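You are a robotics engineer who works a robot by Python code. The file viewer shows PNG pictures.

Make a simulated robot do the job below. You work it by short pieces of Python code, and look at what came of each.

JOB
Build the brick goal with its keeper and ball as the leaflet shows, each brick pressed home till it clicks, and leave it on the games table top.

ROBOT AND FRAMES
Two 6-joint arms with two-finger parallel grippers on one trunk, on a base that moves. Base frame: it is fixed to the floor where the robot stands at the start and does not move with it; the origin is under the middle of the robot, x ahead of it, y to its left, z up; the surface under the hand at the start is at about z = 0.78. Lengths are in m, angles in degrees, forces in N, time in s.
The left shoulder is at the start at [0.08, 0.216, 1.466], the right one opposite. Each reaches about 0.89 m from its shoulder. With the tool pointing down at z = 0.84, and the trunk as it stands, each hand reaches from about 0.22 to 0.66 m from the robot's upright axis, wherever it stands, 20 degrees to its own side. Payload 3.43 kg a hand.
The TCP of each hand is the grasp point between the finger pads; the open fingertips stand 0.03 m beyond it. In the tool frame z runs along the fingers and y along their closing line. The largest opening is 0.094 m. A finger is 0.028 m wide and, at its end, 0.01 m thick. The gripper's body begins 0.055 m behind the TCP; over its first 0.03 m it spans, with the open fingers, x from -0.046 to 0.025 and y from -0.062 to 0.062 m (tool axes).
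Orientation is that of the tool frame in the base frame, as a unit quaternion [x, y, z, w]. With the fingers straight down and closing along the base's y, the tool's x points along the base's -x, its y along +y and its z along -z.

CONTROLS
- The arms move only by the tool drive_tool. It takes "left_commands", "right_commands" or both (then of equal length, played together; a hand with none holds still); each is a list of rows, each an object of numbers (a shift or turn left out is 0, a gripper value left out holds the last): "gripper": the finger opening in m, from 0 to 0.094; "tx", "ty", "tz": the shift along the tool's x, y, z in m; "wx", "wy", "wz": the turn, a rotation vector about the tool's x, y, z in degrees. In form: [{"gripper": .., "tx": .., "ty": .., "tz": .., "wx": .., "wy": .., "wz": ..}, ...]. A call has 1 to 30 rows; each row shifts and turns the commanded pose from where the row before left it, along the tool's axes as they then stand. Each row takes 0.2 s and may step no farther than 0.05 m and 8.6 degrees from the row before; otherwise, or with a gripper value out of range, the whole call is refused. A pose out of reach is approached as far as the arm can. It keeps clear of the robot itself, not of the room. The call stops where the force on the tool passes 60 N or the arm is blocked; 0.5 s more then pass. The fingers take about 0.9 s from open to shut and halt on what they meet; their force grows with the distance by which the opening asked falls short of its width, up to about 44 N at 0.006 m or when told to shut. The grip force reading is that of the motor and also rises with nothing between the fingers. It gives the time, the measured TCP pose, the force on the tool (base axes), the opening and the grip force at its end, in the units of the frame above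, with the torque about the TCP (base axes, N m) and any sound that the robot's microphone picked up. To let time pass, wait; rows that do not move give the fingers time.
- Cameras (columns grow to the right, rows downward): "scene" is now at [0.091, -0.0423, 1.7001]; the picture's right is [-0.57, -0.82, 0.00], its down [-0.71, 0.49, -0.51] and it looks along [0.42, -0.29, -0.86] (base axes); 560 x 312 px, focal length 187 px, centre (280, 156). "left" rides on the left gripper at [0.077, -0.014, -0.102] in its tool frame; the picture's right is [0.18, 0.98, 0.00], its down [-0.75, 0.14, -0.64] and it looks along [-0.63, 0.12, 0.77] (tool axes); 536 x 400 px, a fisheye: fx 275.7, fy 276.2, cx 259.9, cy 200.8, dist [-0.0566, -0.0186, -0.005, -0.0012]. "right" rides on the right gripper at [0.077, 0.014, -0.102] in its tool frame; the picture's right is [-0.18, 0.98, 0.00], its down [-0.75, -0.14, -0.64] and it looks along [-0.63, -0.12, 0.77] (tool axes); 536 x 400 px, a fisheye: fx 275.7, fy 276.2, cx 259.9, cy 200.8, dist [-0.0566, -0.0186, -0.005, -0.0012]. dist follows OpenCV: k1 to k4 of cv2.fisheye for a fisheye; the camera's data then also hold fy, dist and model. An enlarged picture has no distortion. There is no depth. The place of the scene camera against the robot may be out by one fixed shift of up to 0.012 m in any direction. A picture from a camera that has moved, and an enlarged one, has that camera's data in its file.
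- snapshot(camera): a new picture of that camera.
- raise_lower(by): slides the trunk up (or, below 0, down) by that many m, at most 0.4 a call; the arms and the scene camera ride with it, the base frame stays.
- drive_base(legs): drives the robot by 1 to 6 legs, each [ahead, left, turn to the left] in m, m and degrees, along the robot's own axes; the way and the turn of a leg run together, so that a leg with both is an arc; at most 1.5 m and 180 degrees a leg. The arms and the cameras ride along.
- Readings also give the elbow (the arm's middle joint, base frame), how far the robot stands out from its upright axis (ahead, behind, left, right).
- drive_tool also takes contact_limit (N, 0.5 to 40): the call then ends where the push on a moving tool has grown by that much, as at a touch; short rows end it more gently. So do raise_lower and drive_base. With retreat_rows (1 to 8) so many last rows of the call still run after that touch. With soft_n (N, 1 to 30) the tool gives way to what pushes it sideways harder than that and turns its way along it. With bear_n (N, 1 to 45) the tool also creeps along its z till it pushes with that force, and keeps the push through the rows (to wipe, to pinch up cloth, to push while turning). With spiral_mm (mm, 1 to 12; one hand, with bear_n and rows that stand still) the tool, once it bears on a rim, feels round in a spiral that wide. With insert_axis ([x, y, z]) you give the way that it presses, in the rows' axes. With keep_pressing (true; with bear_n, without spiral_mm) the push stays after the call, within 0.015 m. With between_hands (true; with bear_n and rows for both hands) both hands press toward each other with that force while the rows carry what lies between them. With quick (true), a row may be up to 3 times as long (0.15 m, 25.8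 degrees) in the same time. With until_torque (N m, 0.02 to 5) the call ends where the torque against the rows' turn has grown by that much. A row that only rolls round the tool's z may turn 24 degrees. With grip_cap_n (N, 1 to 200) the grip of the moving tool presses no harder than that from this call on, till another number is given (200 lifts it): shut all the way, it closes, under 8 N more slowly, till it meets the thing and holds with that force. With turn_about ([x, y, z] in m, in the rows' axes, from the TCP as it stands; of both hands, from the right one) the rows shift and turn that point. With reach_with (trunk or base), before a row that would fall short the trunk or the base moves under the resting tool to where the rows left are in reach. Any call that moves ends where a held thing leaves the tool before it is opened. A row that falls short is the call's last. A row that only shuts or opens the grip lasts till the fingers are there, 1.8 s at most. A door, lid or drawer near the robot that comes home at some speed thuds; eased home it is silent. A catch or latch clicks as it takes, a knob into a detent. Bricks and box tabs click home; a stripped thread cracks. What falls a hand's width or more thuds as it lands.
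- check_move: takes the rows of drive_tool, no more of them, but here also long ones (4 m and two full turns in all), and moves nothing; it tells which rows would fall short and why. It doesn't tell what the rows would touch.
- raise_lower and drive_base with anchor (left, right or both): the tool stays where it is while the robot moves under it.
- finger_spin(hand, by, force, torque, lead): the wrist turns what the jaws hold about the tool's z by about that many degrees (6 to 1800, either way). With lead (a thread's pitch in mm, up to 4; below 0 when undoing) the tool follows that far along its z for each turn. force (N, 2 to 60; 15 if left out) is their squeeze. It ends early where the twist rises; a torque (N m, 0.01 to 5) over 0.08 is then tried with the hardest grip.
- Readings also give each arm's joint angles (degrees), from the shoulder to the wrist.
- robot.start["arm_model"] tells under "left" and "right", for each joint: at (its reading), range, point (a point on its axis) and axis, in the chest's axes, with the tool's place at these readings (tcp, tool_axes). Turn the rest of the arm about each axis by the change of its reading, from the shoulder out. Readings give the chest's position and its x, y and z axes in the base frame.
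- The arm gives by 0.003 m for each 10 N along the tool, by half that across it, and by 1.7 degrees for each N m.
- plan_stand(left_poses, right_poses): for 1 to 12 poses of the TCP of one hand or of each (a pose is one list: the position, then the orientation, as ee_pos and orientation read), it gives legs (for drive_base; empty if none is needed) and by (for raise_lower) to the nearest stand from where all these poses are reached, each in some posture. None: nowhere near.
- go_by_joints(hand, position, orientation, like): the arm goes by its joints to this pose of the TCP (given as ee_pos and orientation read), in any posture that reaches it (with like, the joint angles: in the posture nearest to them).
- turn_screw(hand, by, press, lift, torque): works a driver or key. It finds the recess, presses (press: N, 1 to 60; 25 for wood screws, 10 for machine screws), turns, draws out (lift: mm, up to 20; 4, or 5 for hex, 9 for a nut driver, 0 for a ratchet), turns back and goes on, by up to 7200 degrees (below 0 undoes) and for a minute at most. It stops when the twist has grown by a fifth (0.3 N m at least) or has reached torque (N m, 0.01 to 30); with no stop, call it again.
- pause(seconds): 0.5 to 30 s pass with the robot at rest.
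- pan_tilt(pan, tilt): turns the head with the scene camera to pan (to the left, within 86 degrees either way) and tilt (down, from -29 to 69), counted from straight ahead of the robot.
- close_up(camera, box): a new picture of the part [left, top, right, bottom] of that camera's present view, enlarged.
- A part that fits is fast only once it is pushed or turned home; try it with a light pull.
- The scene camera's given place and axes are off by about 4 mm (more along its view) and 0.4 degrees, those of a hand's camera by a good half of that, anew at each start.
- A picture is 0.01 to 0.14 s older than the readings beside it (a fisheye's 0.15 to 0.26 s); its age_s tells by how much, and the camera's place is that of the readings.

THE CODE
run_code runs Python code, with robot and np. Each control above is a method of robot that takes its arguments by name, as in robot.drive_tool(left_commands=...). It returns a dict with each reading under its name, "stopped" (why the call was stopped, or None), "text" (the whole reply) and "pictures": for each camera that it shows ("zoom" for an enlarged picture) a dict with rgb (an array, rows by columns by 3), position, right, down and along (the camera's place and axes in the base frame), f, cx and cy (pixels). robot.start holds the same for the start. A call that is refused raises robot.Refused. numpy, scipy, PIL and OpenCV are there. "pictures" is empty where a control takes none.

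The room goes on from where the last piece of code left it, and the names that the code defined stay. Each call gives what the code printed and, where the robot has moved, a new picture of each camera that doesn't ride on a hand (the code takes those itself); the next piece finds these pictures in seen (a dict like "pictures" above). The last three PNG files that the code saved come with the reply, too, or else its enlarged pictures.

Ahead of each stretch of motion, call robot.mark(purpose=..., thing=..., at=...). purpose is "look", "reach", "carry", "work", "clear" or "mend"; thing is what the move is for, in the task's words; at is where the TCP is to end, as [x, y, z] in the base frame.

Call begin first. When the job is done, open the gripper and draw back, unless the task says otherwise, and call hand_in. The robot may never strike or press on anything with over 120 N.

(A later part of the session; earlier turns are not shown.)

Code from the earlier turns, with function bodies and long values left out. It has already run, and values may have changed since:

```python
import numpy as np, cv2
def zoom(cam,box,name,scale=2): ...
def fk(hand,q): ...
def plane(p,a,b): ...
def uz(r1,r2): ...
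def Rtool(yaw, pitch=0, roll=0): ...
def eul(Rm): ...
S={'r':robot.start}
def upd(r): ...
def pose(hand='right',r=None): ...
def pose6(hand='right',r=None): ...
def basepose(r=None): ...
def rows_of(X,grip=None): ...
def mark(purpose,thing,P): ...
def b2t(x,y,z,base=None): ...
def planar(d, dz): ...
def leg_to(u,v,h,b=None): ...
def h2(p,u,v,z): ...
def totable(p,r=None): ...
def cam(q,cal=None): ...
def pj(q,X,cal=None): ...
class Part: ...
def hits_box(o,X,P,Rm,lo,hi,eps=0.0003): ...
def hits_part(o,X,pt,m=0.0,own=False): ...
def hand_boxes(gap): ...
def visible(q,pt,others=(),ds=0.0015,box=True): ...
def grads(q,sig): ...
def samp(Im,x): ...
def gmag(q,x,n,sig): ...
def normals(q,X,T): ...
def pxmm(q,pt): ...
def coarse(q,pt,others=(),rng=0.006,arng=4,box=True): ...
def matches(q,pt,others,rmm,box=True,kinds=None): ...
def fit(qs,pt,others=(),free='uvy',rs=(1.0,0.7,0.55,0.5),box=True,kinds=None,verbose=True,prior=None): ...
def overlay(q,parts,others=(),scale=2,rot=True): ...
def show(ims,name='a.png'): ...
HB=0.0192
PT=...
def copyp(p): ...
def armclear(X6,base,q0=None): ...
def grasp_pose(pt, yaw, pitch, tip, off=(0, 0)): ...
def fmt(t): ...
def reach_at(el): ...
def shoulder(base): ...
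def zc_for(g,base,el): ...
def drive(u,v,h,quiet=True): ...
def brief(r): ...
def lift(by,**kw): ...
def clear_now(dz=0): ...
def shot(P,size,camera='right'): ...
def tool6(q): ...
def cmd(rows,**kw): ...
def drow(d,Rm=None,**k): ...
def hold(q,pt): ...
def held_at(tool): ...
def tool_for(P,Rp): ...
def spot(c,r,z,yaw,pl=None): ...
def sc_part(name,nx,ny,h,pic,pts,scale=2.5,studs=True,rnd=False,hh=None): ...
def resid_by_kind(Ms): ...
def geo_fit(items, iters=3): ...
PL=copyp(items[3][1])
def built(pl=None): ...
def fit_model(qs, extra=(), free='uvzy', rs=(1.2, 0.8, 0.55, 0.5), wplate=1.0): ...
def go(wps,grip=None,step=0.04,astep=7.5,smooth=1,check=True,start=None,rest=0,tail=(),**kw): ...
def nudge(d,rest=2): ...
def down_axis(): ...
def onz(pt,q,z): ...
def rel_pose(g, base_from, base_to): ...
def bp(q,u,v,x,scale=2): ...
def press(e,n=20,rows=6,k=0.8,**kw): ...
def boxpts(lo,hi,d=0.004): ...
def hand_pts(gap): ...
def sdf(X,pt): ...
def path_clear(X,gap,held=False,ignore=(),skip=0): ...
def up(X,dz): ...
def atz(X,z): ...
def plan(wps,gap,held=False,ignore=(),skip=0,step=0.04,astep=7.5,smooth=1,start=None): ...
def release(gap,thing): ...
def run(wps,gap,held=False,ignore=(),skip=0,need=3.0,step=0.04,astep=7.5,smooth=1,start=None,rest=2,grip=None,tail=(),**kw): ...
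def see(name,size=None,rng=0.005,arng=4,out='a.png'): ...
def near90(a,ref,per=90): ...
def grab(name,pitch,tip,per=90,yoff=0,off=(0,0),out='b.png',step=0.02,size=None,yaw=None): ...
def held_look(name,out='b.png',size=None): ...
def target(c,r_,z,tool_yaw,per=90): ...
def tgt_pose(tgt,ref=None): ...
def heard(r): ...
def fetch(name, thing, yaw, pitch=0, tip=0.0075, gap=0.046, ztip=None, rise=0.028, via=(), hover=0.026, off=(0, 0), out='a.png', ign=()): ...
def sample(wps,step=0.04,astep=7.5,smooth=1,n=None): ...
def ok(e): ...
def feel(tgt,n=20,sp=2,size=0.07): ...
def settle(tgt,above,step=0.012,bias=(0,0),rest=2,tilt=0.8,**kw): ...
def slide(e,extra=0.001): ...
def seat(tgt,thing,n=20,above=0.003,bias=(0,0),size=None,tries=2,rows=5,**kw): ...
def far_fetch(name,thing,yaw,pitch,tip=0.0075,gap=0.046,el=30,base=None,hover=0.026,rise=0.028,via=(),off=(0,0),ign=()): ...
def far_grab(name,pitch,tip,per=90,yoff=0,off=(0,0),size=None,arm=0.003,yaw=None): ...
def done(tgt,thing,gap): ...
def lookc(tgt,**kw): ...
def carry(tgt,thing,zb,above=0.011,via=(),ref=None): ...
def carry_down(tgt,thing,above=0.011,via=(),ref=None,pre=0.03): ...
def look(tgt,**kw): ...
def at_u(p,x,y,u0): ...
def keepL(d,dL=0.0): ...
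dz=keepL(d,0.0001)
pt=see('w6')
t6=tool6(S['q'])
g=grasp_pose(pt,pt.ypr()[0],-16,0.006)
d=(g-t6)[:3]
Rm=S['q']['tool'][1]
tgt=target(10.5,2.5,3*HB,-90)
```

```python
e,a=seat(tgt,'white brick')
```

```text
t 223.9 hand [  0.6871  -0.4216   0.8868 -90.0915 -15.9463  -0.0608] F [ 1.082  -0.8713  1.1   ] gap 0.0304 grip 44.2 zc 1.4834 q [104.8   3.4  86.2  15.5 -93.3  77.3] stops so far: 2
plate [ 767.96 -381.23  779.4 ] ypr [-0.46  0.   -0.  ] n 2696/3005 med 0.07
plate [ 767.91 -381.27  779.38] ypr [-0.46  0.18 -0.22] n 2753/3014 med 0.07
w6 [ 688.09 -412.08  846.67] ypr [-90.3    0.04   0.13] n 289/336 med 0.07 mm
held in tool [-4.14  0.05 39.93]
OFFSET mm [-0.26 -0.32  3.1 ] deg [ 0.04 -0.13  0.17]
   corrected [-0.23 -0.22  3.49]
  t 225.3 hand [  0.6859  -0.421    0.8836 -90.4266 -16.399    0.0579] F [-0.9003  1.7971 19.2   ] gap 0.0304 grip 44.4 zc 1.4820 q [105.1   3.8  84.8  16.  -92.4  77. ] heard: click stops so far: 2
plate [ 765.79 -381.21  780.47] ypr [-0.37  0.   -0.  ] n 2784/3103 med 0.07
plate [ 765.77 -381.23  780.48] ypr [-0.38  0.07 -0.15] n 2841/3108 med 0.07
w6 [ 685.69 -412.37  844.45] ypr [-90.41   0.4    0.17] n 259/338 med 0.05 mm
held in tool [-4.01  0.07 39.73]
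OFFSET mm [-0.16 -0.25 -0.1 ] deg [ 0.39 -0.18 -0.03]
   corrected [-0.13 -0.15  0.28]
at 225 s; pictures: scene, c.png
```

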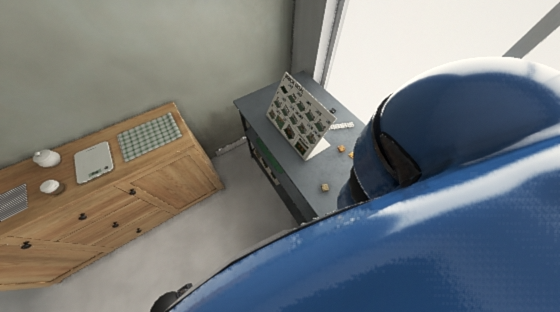

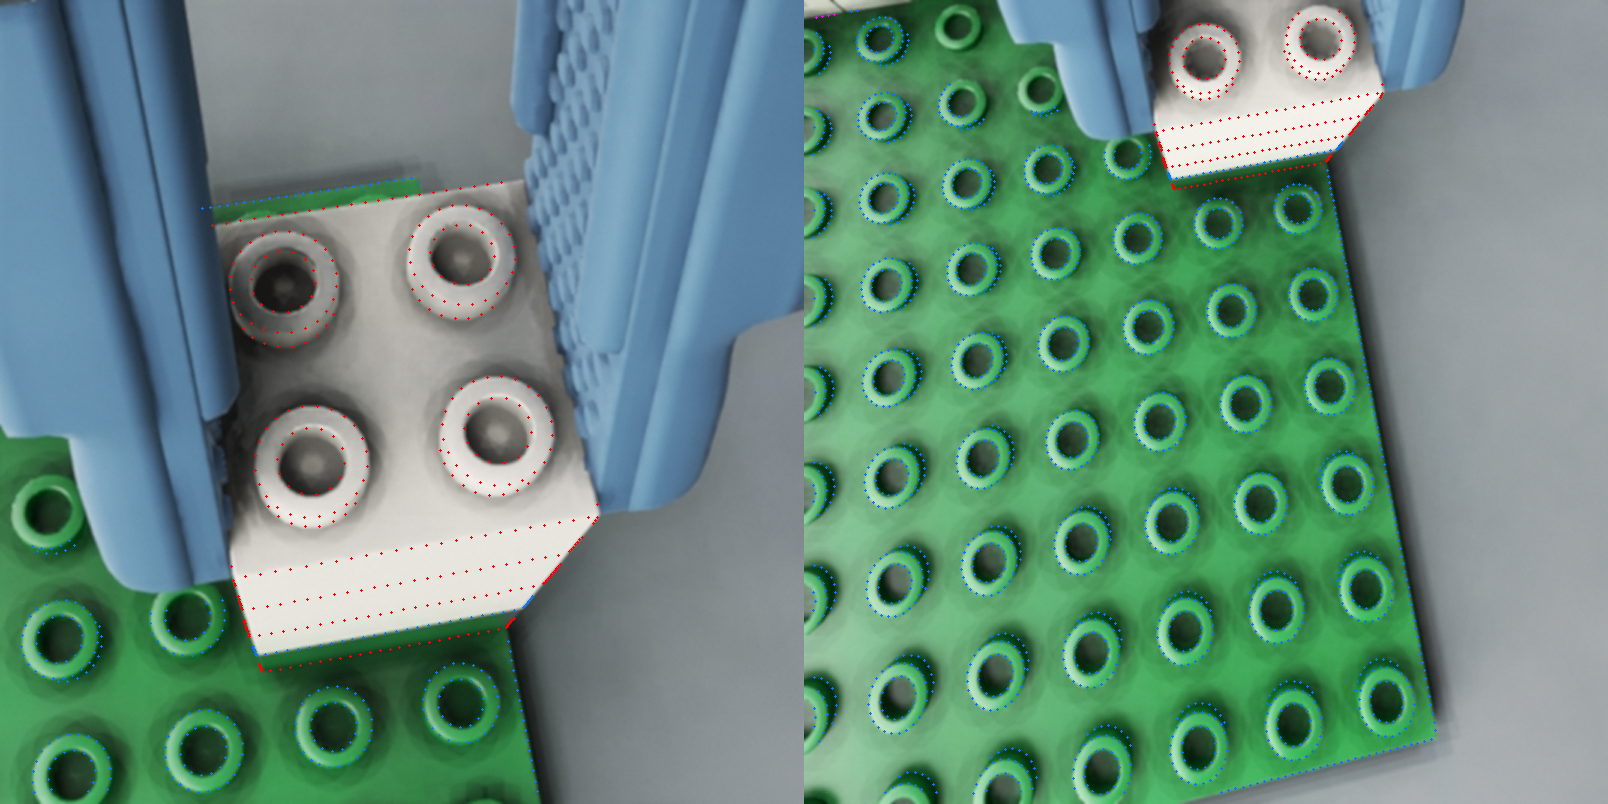

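```python
assert ok(e)
for v in (-0.30,-0.2,-0.12,-0.05):
    for pitch in (0,4):
        g=grasp_pose(PT['bar'],-24.4,pitch,0.0015); base=[0.097,v,89.5]
        for el in (14,19):
            zc=zc_for(g,base,el)
            if zc: print(v,pitch,el,round(zc,3),fmt(armclear(g,base+[zc])))
print()
for v in (-0.1,0,0.08):
    for pitch in (0,8,14):
        g=grasp_pose(PT['blk3'],13.2,pitch,0.0075); base=[0.097,v,89.5]
        for el in (14,19):
            zc=zc_for(g,base,el)
            if zc: print(v,pitch,el,round(zc,3),fmt(armclear(g,base+[zc])))
```

```text
-0.3 0 14 1.305 q [ 63.  59.  13.  -0. -72.  50.] err 0.0000 {'fore': 0.031, 'upper': 0.139, 'wrist': 0.177, 'hand': 0.082}
-0.3 0 19 1.303 q [ 63.  56.  19.  -0. -75.  50.] err 0.0000 {'fore': 0.021, 'upper': 0.133, 'wrist': 0.177, 'hand': 0.082}
-0.3 4 14 1.326 q [ 62.  57.  13.  -3. -68.  53.] err 0.0000 {'fore': 0.034, 'upper': 0.151, 'wrist': 0.166, 'hand': 0.076}
-0.3 4 19 1.324 q [ 62.  54.  19.  -3. -71.  53.] err 0.0000 {'fore': 0.024, 'upper': 0.145, 'wrist': 0.166, 'hand': 0.076}
-0.2 0 14 1.374 q [ 72.  52.  13.  -0. -65.  42.] err 0.0000 {'fore': 0.049, 'upper': 0.159, 'wrist': 0.177, 'hand': 0.082}
-0.2 0 19 1.372 q [ 72.  50.  19.  -0. -69.  42.] err 0.0000 {'fore': 0.039, 'upper': 0.152, 'wrist': 0.177, 'hand': 0.082}
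-0.2 4 14 1.393 q [ 71.  51.  13.  -3. -61.  44.] err 0.0000 {'fore': 0.049, 'upper': 0.172, 'wrist': 0.166, 'hand': 0.076}
-0.2 4 19 1.391 q [ 71.  48.  19.  -3. -64.  44.] err 0.0000 {'fore': 0.04, 'upper': 0.164, 'wrist': 0.166, 'hand': 0.076}
-0.12 0 14 1.402 q [ 80.  49.  13.  -0. -63.  34.] err 0.0000 {'fore': 0.056, 'upper': 0.17, 'wrist': 0.177, 'hand': 0.082}
-0.12 0 19 1.4 q [ 80.  47.  19.  -0. -66.  34.] err 0.0000 {'fore': 0.046, 'upper': 0.163, 'wrist': 0.177, 'hand': 0.082}
-0.12 4 14 1.422 q [ 79.  48.  13.  -3. -57.  36.] err 0.0000 {'fore': 0.055, 'upper': 0.183, 'wrist': 0.166, 'hand': 0.076}
-0.12 4 19 1.42 q [ 79.  45.  19.  -3. -61.  36.] err 0.0000 {'fore': 0.046, 'upper': 0.176, 'wrist': 0.166, 'hand': 0.076}
-0.05 0 14 1.413 q [ 87.  48.  13.  -0. -62.  27.] err 0.0000 {'fore': 0.058, 'upper': 0.174, 'wrist': 0.177, 'hand': 0.082}
-0.05 0 19 1.411 q [ 87.  46.  19.  -0. -65.  27.] err 0.0000 {'fore': 0.049, 'upper': 0.167, 'wrist': 0.177, 'hand': 0.082}
-0.05 4 14 1.433 q [ 86.  46.  13.  -2. -56.  29.] err 0.0000 {'fore': 0.057, 'upper': 0.187, 'wrist': 0.166, 'hand': 0.076}
-0.05 4 19 1.431 q [ 86.  44.  19.  -2. -59.  29.] err 0.0000 {'fore': 0.048, 'upper': 0.18, 'wrist': 0.166, 'hand': 0.076}

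-0.1 0 14 1.269 q [ 72.  62.  14.  -0. -76.   4.] err 0.0000 {'fore': 0.033, 'upper': 0.103, 'wrist': 0.234, 'hand': 0.152}
-0.1 0 19 1.266 q [ 72.  60.  19.  -0. -79.   4.] err 0.0000 {'fore': 0.021, 'upper': 0.094, 'wrist': 0.234, 'hand': 0.152}
-0.1 8 14 1.339 q [ 72.  56.  14.  -1. -62.   5.] err 0.0000 {'fore': 0.049, 'upper': 0.14, 'wrist': 0.203, 'hand': 0.137}
-0.1 8 19 1.337 q [ 72.  54.  19.  -1. -65.   5.] err 0.0000 {'fore': 0.039, 'upper': 0.132, 'wrist': 0.203, 'hand': 0.137}
-0.1 14 14 1.378 q [ 72.  52.  13.  -1. -51.   5.] err 0.0000 {'fore': 0.051, 'upper': 0.161, 'wrist': 0.18, 'hand': 0.126}
-0.1 14 19 1.376 q [ 72.  50.  19.  -1. -55.   5.] err 0.0000 {'fore': 0.041, 'upper': 0.153, 'wrist': 0.18, 'hand': 0.126}
0 0 14 1.32 q [ 81.  58.  14.  -0. -72.  -5.] err 0.0000 {'fore': 0.05, 'upper': 0.124, 'wrist': 0.234, 'hand': 0.152}
0 0 19 1.318 q [ 81.  55.  19.  -0. -74.  -5.] err 0.0000 {'fore': 0.039, 'upper': 0.114, 'wrist': 0.234, 'hand': 0.152}
0 8 14 1.378 q [ 81.  52.  14.   1. -58.  -5.] err 0.0000 {'fore': 0.06, 'upper': 0.156, 'wrist': 0.203, 'hand': 0.137}
0 8 19 1.376 q [ 81.  50.  19.   1. -61.  -5.] err 0.0000 {'fore': 0.05, 'upper': 0.147, 'wrist': 0.203, 'hand': 0.137}
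0 14 14 1.411 q [ 82.  49.  13.   2. -48.  -6.] err 0.0000 {'fore': 0.059, 'upper': 0.174, 'wrist': 0.18, 'hand': 0.126}
0 14 19 1.409 q [ 82.  46.  19.   2. -51.  -6.] err 0.0000 {'fore': 0.049, 'upper': 0.167, 'wrist': 0.18, 'hand': 0.126}
0.08 0 14 1.333 q [ 89.  56.  14.  -0. -70. -12.] err 0.0000 {'fore': 0.054, 'upper': 0.129, 'wrist': 0.234, 'hand': 0.152}
0.08 0 19 1.331 q [ 89.  54.  19.  -0. -73. -12.] err 0.0000 {'fore': 0.043, 'upper': 0.119, 'wrist': 0.234, 'hand': 0.152}
0.08 8 14 1.388 q [ 89.  51.  14.   2. -57. -14.] err 0.0000 {'fore': 0.062, 'upper': 0.159, 'wrist': 0.203, 'hand': 0.137}
0.08 8 19 1.386 q [ 89.  49.  19.   2. -60. -14.] err 0.0000 {'fore': 0.052, 'upper': 0.151, 'wrist': 0.203, 'hand': 0.137}
0.08 14 14 1.419 q [ 90.  48.  13.   4. -48. -16.] err 0.0000 {'fore': 0.06, 'upper': 0.177, 'wrist': 0.18, 'hand': 0.126}
0.08 14 19 1.417 q [ 90.  45.  19.   4. -51. -16.] err 0.0000 {'fore': 0.051, 'upper': 0.17, 'wrist': 0.18, 'hand': 0.126}
at 225 s; pictures: none, as the robot has not moved
```

```python
done(tgt,'white brick',0.042)
base=[0.099,-0.10,89.5]; g=grasp_pose(PT['bar'],-24.4,0,0.0015); zc=zc_for(g,base,19); print(zc,fmt(armclear(g,base+[zc])))
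mark('reach','white crossbar plate',g)
pre=rel_pose(g,base+[zc],basepose()); print(pre)
run([up(pose6(),0.028),[0.78,-0.33,0.905,-55,-8,0],pre],0.042,skip=0.004,need=2,grip=lambda i,n:0.046 if i>=3 else None,rest=0)
drive(*base)
print(clear_now(),clear_now(g[2]-pose6()[2]))
pt=see('bar',size=0.16,rng=0.006,arng=1.5); t6=tool6(S['q']); g=grasp_pose(pt,pt.ypr()[0],0,0.0015); print(t6,g,g-t6)
```

```text
t 226.1 hand [  0.6859  -0.421    0.8837 -90.3386 -16.2961   0.0051] F [ 0.9037 -0.4042  1.    ] gap 0.0304 grip 43.9 zc 1.4807 q [105.1   3.5  85.5  15.9 -92.7  77.1] stops so far: 2
1.4075167747008503 q [ 82.  46.  19.  -0. -65.  32.] err 0.0000 {'fore': 0.048, 'upper': 0.165, 'wrist': 0.177, 'hand': 0.082}
[  0.8726  -0.2987   0.884  -22.2811   0.       0.    ]
  rows 14 clear [(4.7, 'w6'), (11.2, 'w7'), (28.0, 'w1'), (34.4, 'winB')]
  t 230.2 hand [  0.8728  -0.2965   0.8826 -22.5329   0.3194   0.1272] F [0.6183 0.3431 0.2   ] gap 0.0462 grip 0.0 zc 1.4829 q [ 81.9  49.1  12.   -0.1 -60.8  32.2] stops so far: 2
drive: stopped None base [ 0.1005 -0.0855 89.2348  1.484 ] hand [  0.8715   0.062    0.8834 -24.8951   0.2558  -0.0164]
(np.float64(0.12478245143575628), array([0.0009, 0.0006, 0.0011])) (np.float64(0.061253036003920944), array([0.0009, 0.0006, 0.0011]))
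bar [869.24  50.72 779.67] ypr [-24.39   0.     0.  ] n 1582/1873 med 0.11 mm
[  0.871    0.0621   0.8824 -24.8378   0.3776  -0.0757] [  0.8692   0.0507   0.8112 -24.3893   0.       0.    ] [-0.0018 -0.0114 -0.0713  0.4486 -0.3776  0.0757]
at 233 s; pictures: scene, a.png
```

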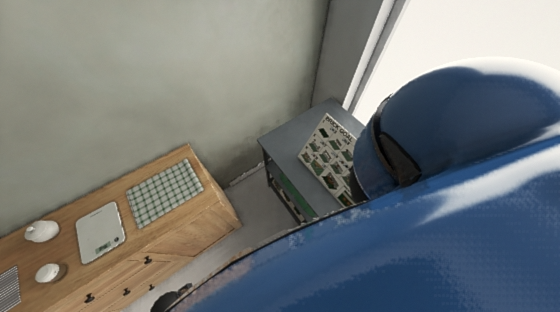

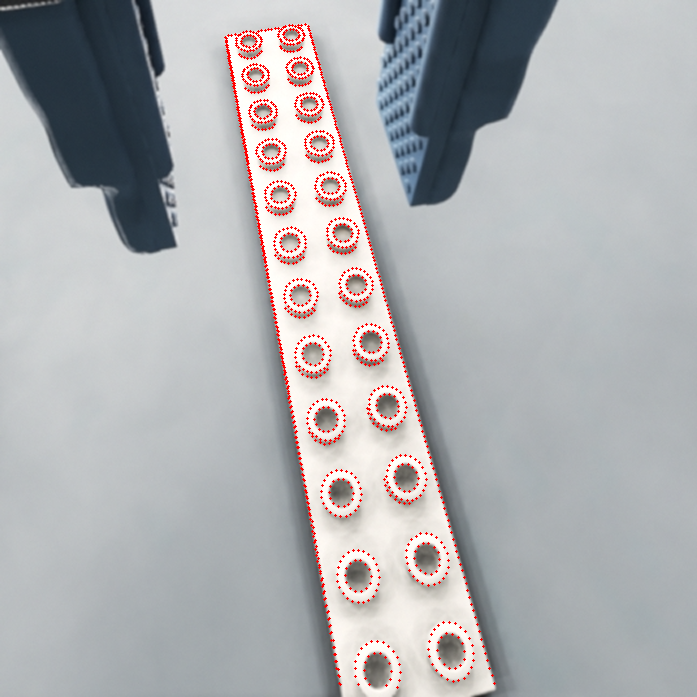

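```python
d=(g-t6)[:3]; dz=keepL(d,-0.0004); print(dz)
go([t6+[d[0],d[1],dz,g[3]-t6[3],0,0]],start=t6,step=0.012,rest=2)
pt=see('bar',size=0.16,rng=0.003,arng=0.5); t6=tool6(S['q']); g=grasp_pose(pt,pt.ypr()[0],0,0.0015); d=(g-t6)[:3]; print(g-t6,clear_now(d[2]))
if clear_now(d[2])[0]>0.049 and np.hypot(*d[:2])<0.004:
    lift(d[2]+0.0007); print(clear_now())
    r=upd(robot.pause(seconds=0.5))
    pt=see('bar',size=0.12,rng=0.003,arng=0.5); t6=tool6(S['q']); g=grasp_pose(pt,pt.ypr()[0],0,0.0015); d=(g-t6)[:3]; print(g-t6,'tip height',t6[2]-0.03-pt.P[2])
```

```text
-0.0036845493883282954
  t 234.7 hand [  0.8709   0.0489   0.8806 -24.278    0.2557  -0.0178] F [ 0.5741 -0.1019  0.8   ] gap 0.0462 grip 0.2 zc 1.4847 q [ 83.   46.8  16.1  -0.1 -62.7  30.6] stops so far: 2
bar [868.88  49.75 780.26] ypr [-24.27   0.     0.  ] n 1381/1681 med 0.09 mm
[-0.0002  0.0001 -0.0688  0.007  -0.3367 -0.0767] (np.float64(0.05534846394815278), array([-0.0011,  0.0012,  0.0006]))
  t 236.1 hand [  0.8702   0.0483   0.8116 -24.278    0.2557  -0.0178] F [ 0.3873 -0.1732  0.    ] gap 0.0462 grip 0.1 zc 1.4152 q [ 83.1  46.6  16.7  -0.1 -63.   30.6] stops so far: 2
(np.float64(0.054548196163312794), array([ 0.0005, -0.0005,  0.001 ]))
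bar [868.55  49.25 780.72] ypr [-24.35   0.     0.  ] n 907/1048 med 0.08 mm
[-0.0004 -0.0001 -0.0001 -0.0229 -0.2013 -0.0297] tip height 0.0016386488255583087
at 237 s; pictures: scene, a.png
```

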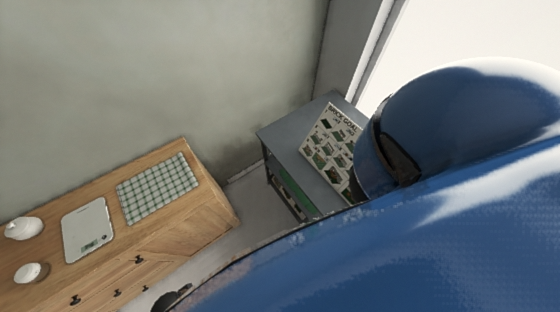

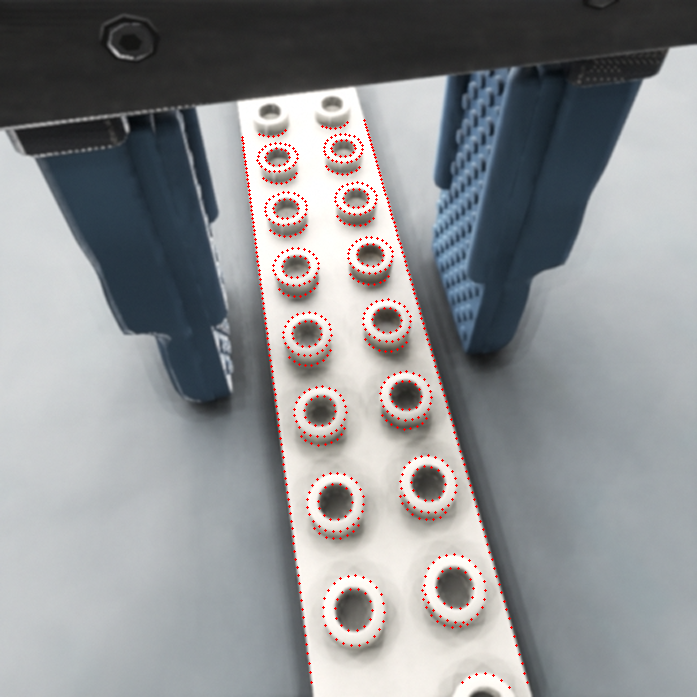

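```python
r=cmd([dict(gripper=0.0),dict(tx=0.0)])
pt=copyp(PT['bar']); qa=shot(pt.P+[0,0,0.005],0.11); qb=shot(pt.P+pt.R@[-0.07,0,0.005],0.08); coarse(qa,pt,rng=0.002,arng=0.5); fit([qa,qb],pt,free='uvzy'); p6=copyp(pt); fit([qa,qb],p6,free='uvzrpy')
hold(qa,p6); PT.pop('bar'); S['q']=qa; show([overlay(qa,[p6],scale=1.3),overlay(qb,[p6],scale=1.3)],'b.png')
tgt=(5.5,2.5,4*HB,0.0); X=tgt_pose(tgt); print(X)
mark('carry','white crossbar plate',X)
lift(0.045)
drive(0.095,-0.45,89.5)
p=pose6()
run([[p[0]-0.02,p[1]-0.01,X[2]+0.022,p[3]+3,0,0],up(X,0.02),up(X,0.011)],0.0304,held=True,step=0.03,astep=6)
def bar_extra():
    P=spot(*tgt)[0]; return [(P+[-0.068,0,0.012],0.075),(P+[0.045,0,0.012],0.06),(spot(7,7,0,0)[0],0.11)]
S['back']=0.03
e,a=look(tgt,size=0.10,rng=0.006,extra=bar_extra())
show([overlay(q_,[S['held']]+built()+[PL],scale=1.0) for q_ in S['qs'][2:]],'c.png')
```

```text
t 237.9 hand [  0.8702   0.0483   0.8114 -24.278    0.2557  -0.0178] F [0.5248 0.3075 0.5   ] gap 0.0304 grip 43.4 zc 1.4152 q [ 83.1  47.1  15.5  -0.1 -62.5  30.6] stops so far: 2
bar [869.01  49.61 780.76] ypr [-24.44   0.     0.  ] n 1414/1612 med 0.07 mm
bar [869.01  49.59 780.76] ypr [-24.44  -0.01  -0.16] n 1416/1611 med 0.07 mm
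held in tool [ 0.39  0.07 31.94]
[ 0.7662 -0.4128  0.8957 -0.2643  0.1443  0.202 ]
  t 239.1 hand [  0.8703   0.0484   0.8542 -24.3837   0.1499  -0.0616] F [ 0.5164 -0.231  -1.    ] gap 0.0304 grip 43.6 zc 1.4593 q [ 83.1  46.6  16.5  -0.1 -63.   30.6] stops so far: 2
drive: stopped None base [ 0.0969 -0.4402 89.8423  1.4603] hand [  0.865   -0.297    0.8558 -23.7664   0.1306  -0.318 ]
  rows 10 clear [(6.9, 'w3'), (6.9, 'w6'), (22.1, 'ball'), (26.1, 'w2')]
  t 244.1 hand [ 0.7673 -0.4153  0.9061 -0.3045  0.1831  0.2674] F [-0.0136  0.3159  0.    ] gap 0.0304 grip 43.9 zc 1.4594 q [ 96.2  16.2  78.7   0.3 -94.8  -6.1] stops so far: 2
plate [ 765.88 -380.6   779.59] ypr [-0.46  0.   -0.  ] n 6415/7482 med 0.09
plate [ 765.91 -380.59  779.61] ypr [-0.46 -0.12  0.02] n 6644/7486 med 0.09
bar [ 764.65 -413.44  874.76] ypr [-0.35  0.09  0.18] n 1694/1972 med 0.07 mm
held in tool [ 0.32  0.06 32.01]
OFFSET mm [-0.52 -0.79 12.12] deg [0.19 0.09 0.11]
   corrected [-0.71 -0.76 12.47]
at 244 s; pictures: scene, b.png, a.png, c.png
```

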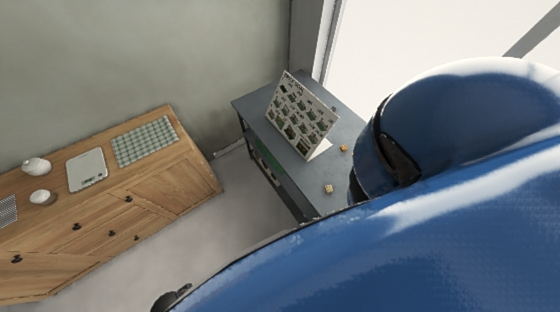

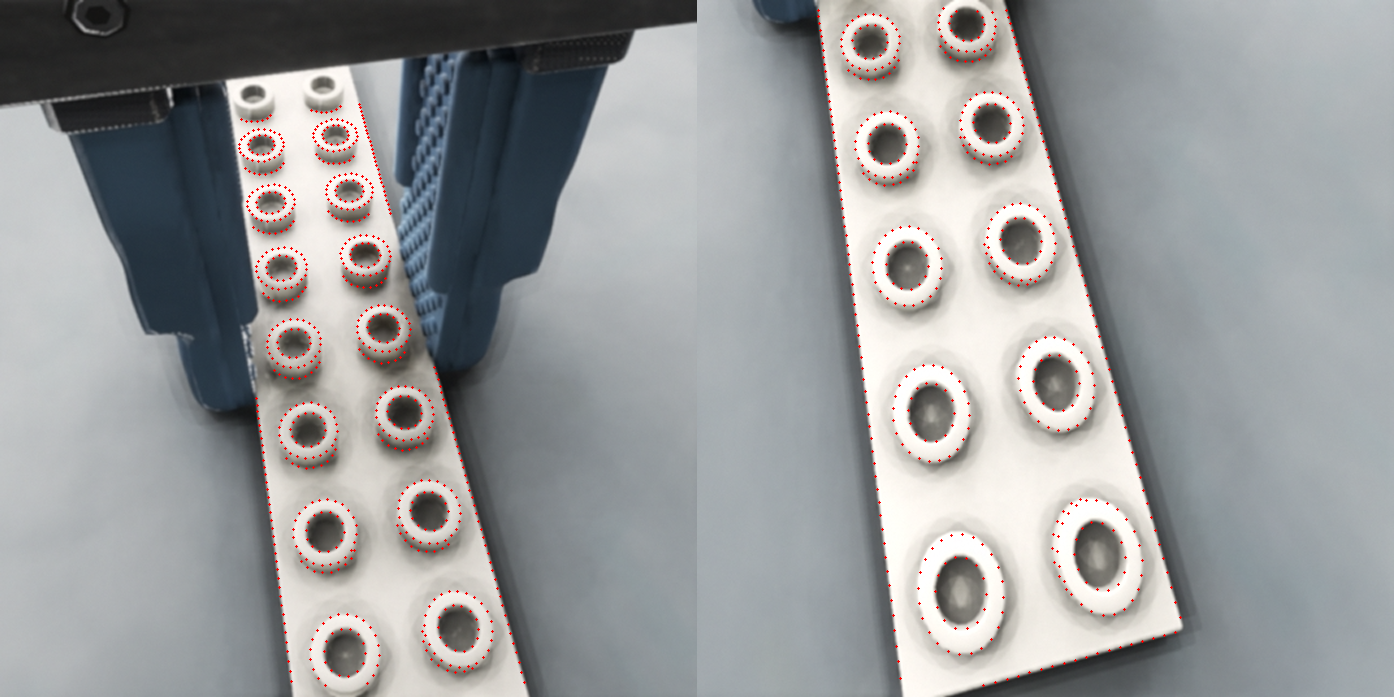

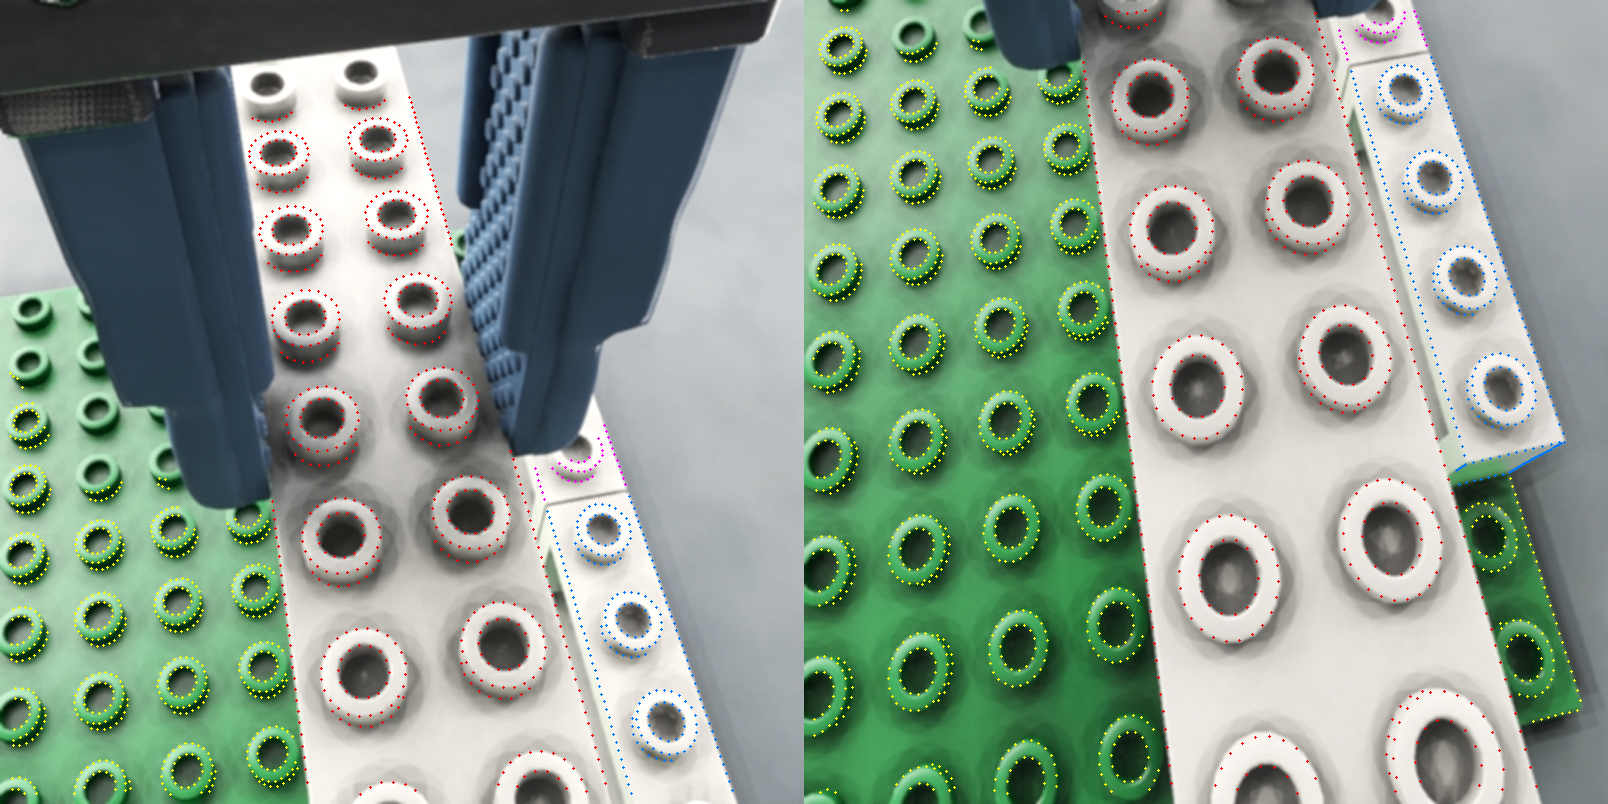

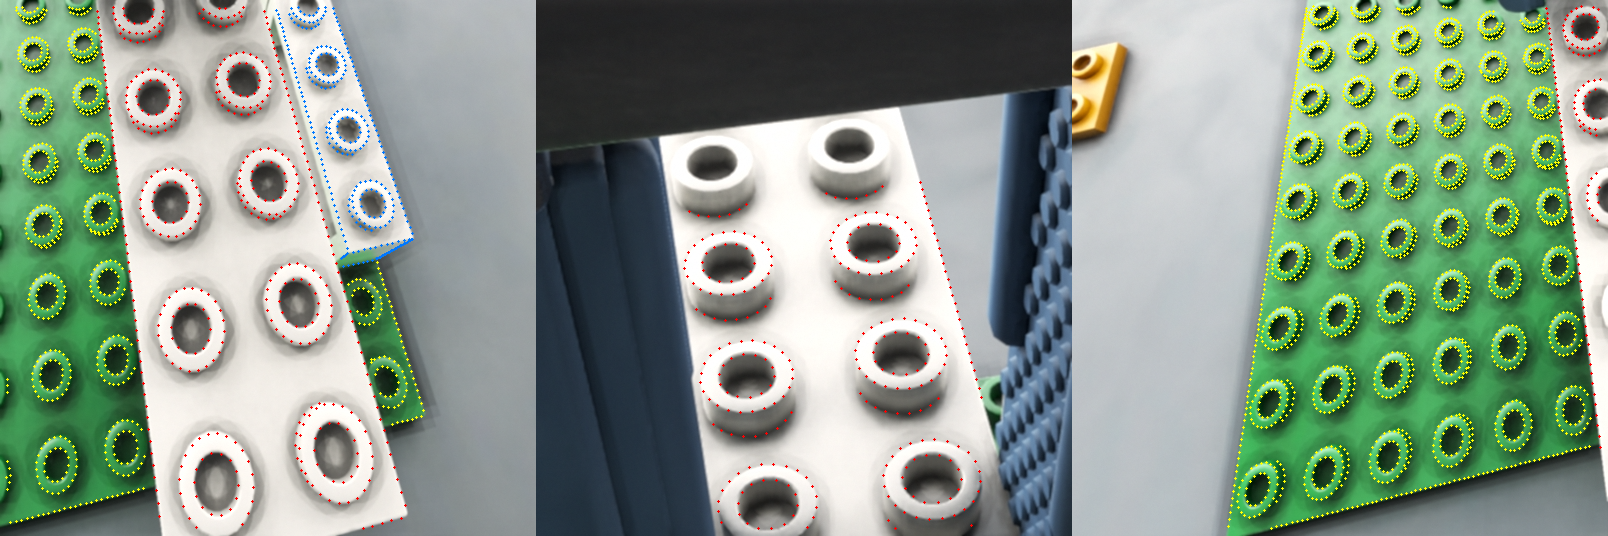

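```python
S['rb']=0.0001
def blook():
    e,a=look(tgt,size=0.10,rng=0.003,extra=bar_extra(),hfree='uvzrpy',name='c.png'); r_=np.radians(a)
    print('   ends: far',np.round((e+np.cross(r_,[0.08,0,0]))*1000,2),'near',np.round((e+np.cross(r_,[-0.08,0,0]))*1000,2)); return e,a
mark('work','white crossbar plate',tgt_pose(tgt))
settle(tgt,0.0032,step=0.005)
e,a=blook()
```

```text
t 245.4 hand [ 0.7653 -0.415   0.899  -0.3051  0.542   0.218 ] F [-0.9647 -1.1177  4.9   ] gap 0.0304 grip 44.1 zc 1.4608 q [ 96.2  16.   77.4   0.3 -93.   -6. ] stops so far: 2
plate [ 765.88 -381.58  779.43] ypr [-0.34  0.   -0.  ] n 6492/7614 med 0.09
plate [ 765.89 -381.58  779.46] ypr [-0.34 -0.06 -0.02] n 6727/7609 med 0.09
bar [ 765.03 -414.05  866.57] ypr [-0.33 -0.19  0.27] n 1752/2018 med 0.08 mm
held in tool [ 0.34  0.08 31.98]
OFFSET mm [-0.45 -0.56  3.98] deg [ 0.27 -0.19  0.  ]
   corrected [-0.5  -0.55  4.07]
   ends: far [-0.5  -0.55  4.33] near [-0.5  -0.56  3.81]
at 245 s; pictures: scene, c.png
```

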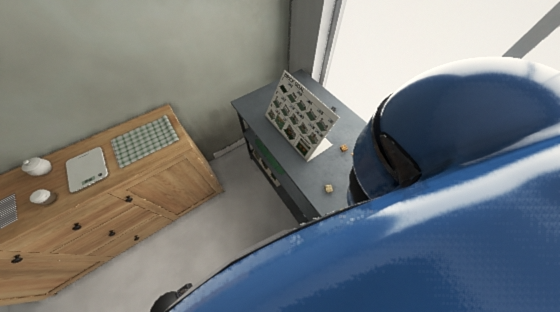

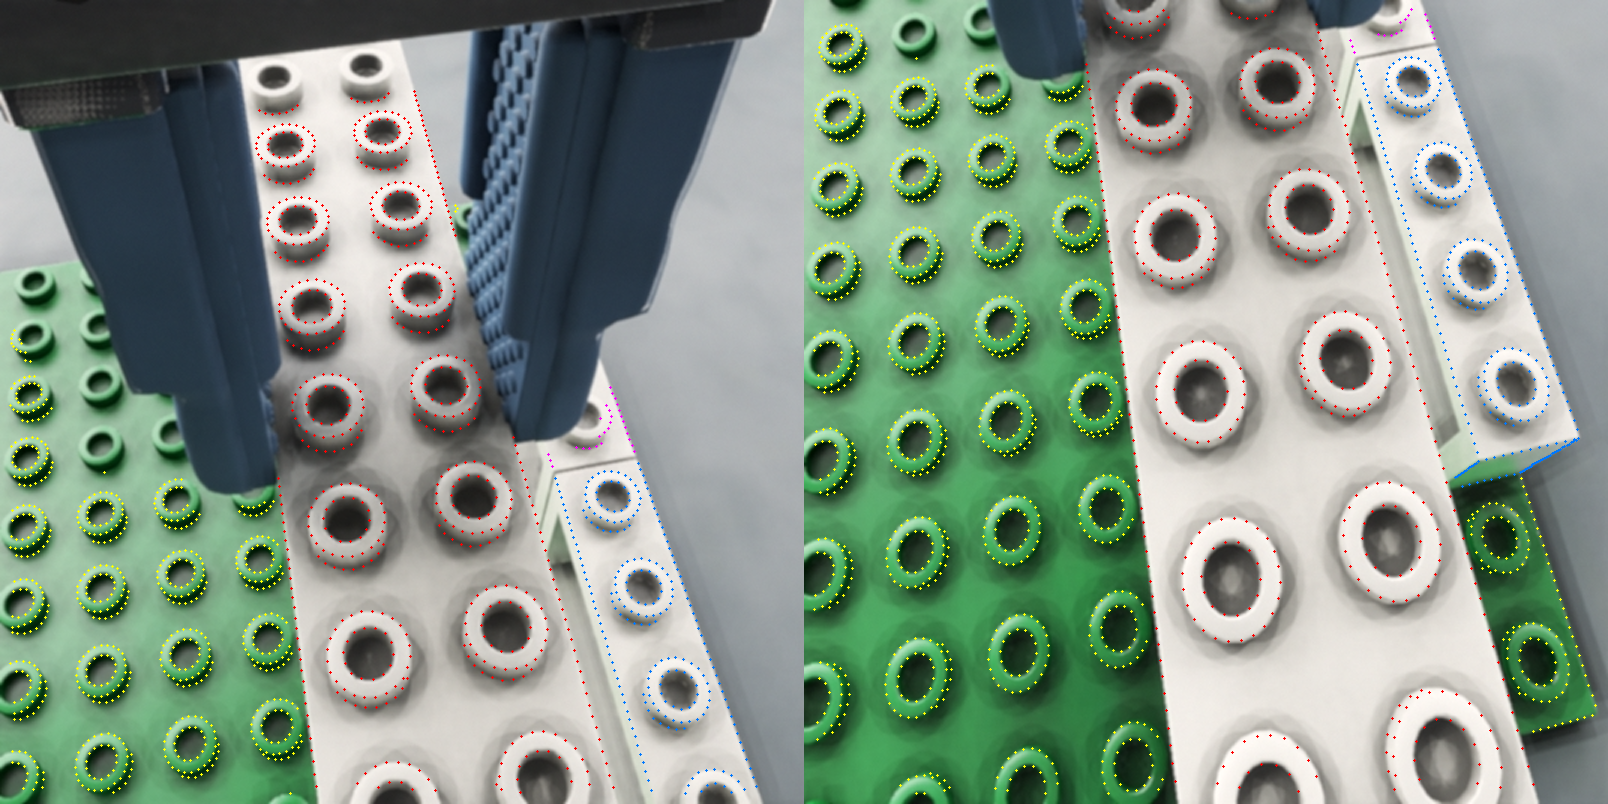

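```python
slide(e,0.001); e,a=blook()
```

```text
t 246.7 hand [ 0.7659 -0.4139  0.8986 -0.3049  0.4294  0.197 ] F [-1.8956 -0.0816  4.7   ] gap 0.0304 grip 44.4 zc 1.4608 q [ 96.   16.2  77.1   0.2 -92.9  -5.8] stops so far: 2
plate [ 765.72 -381.54  780.38] ypr [-0.39  0.    0.  ] n 6438/7531 med 0.08
plate [ 765.7  -381.57  780.48] ypr [-0.4  -0.04 -0.15] n 6670/7505 med 0.09
bar [ 764.96 -413.43  867.65] ypr [-0.33 -0.18  0.26] n 1764/2017 med 0.07 mm
held in tool [ 0.35  0.08 32.01]
OFFSET mm [-0.38 -0.44  3.96] deg [ 0.26 -0.18  0.08]
   corrected [-0.44 -0.43  4.05]
   ends: far [-0.44 -0.33  4.3 ] near [-0.44 -0.54  3.8 ]
at 247 s; pictures: scene, c.png
```

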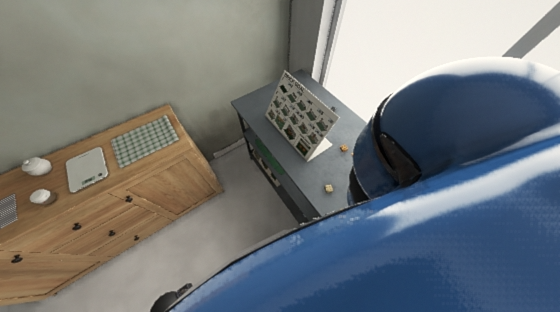

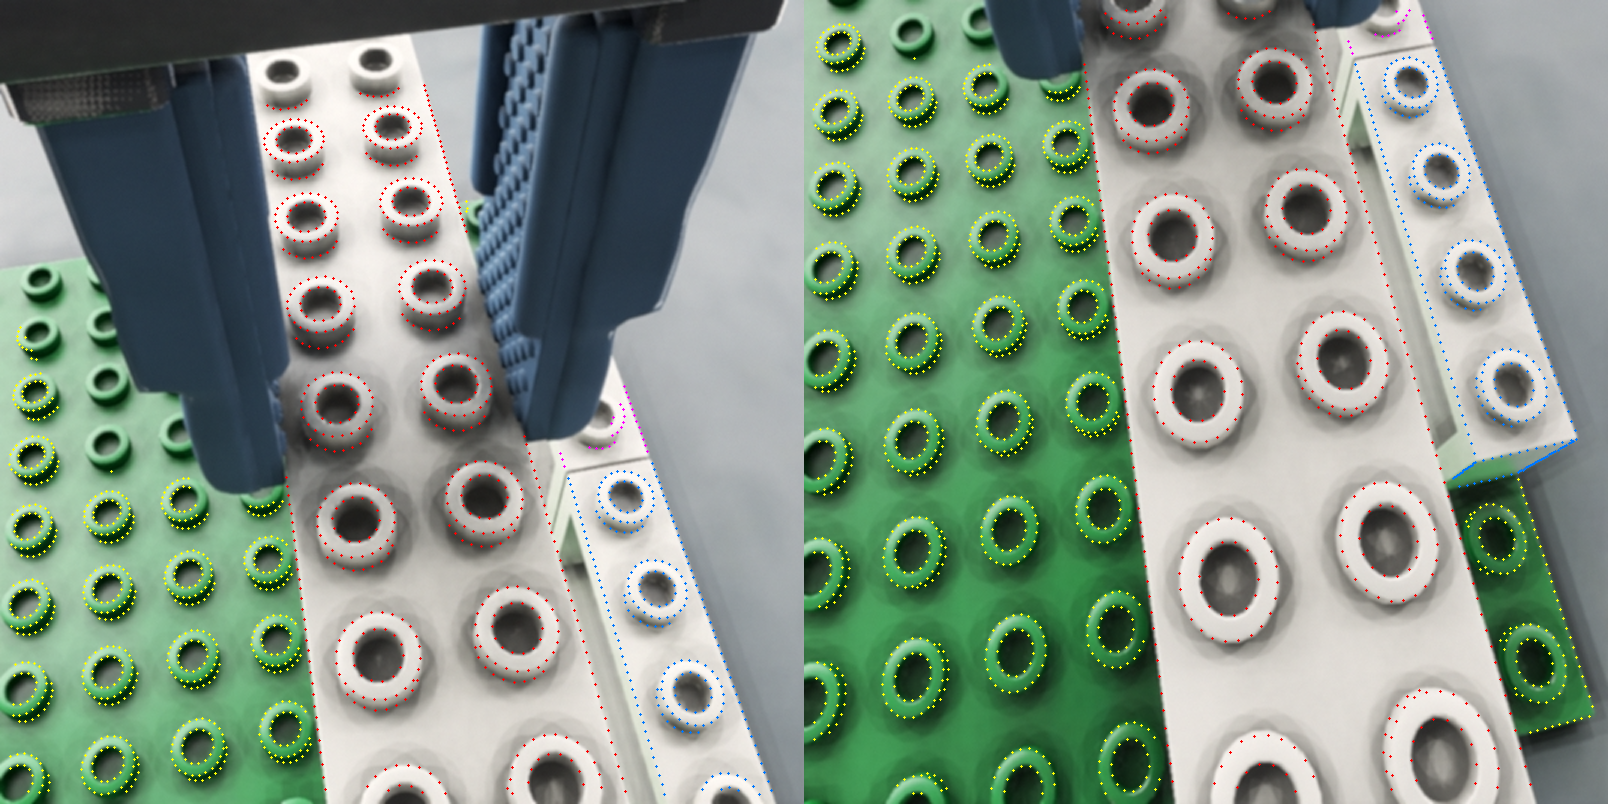

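```python
Rm=S['q']['tool'][1]
cmd([drow([0.0003,0.00045,0.00015],Rm)]*3+[dict(tx=0.0)]*3); e,a=blook()
```

```text
t 248.0 hand [ 0.7684 -0.413   0.8988 -0.3049  0.4294  0.197 ] F [-0.3822 -0.6811  2.6   ] gap 0.0304 grip 44.0 zc 1.4608 q [ 95.8  16.4  76.8   0.3 -92.8  -5.6] stops so far: 2
plate [ 767.81 -379.    779.55] ypr [-0.54  0.    0.  ] n 6268/7339 med 0.09
plate [ 767.84 -378.98  779.58] ypr [-0.54 -0.14  0.01] n 6498/7310 med 0.09
bar [ 766.61 -411.46  866.53] ypr [-0.46 -0.21  0.22] n 1776/2047 med 0.07 mm
held in tool [ 0.32  0.07 32.03]
OFFSET mm [-0.38 -0.45  3.94] deg [ 0.22 -0.21  0.08]
   corrected [-0.43 -0.44  4.02]
   ends: far [-0.43 -0.33  4.32] near [-0.43 -0.55  3.72]
at 248 s; pictures: scene, c.png
```

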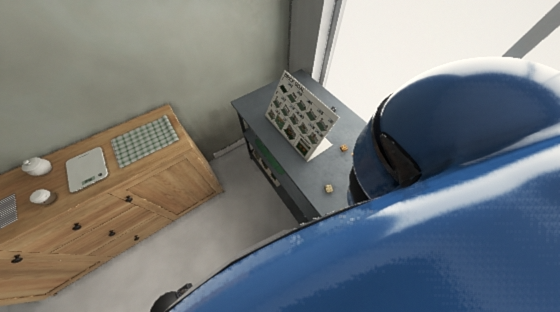

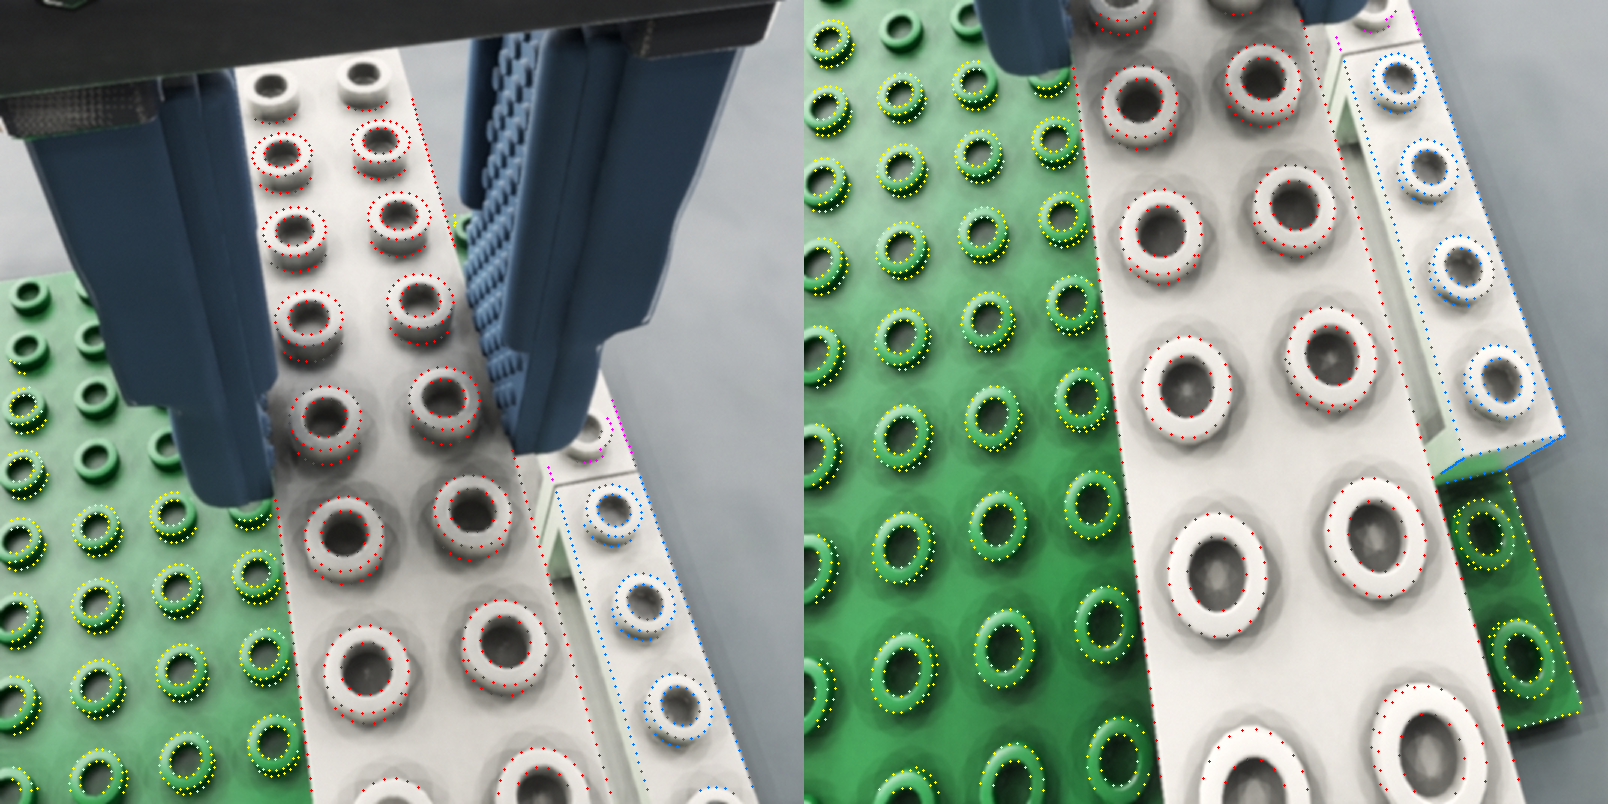

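```python
mark('mend','white crossbar plate',tgt_pose(tgt))
nudge([0,0,0.0011],3); e,a=blook()
```

```text
t 248.9 hand [ 0.7693 -0.4112  0.8985 -0.3049  0.2957  0.2885] F [-0.214   0.5605  1.    ] gap 0.0304 grip 43.7 zc 1.4607 q [ 95.8  16.5  76.7   0.4 -92.8  -5.6] stops so far: 2
plate [ 768.36 -378.6   779.93] ypr [-0.49  0.    0.  ] n 6317/7411 med 0.08
plate [ 768.36 -378.61  780.02] ypr [-0.5  -0.07 -0.1 ] n 6584/7430 med 0.09
bar [ 767.46 -410.67  867.14] ypr [-0.38 -0.21  0.34] n 1764/2024 med 0.07 mm
held in tool [ 0.34  0.09 31.97]
OFFSET mm [-0.38 -0.45  3.97] deg [ 0.34 -0.21  0.12]
   corrected [-0.43 -0.44  4.06]
   ends: far [-0.43 -0.28  4.35] near [-0.43 -0.61  3.76]
at 249 s; pictures: scene, c.png
```

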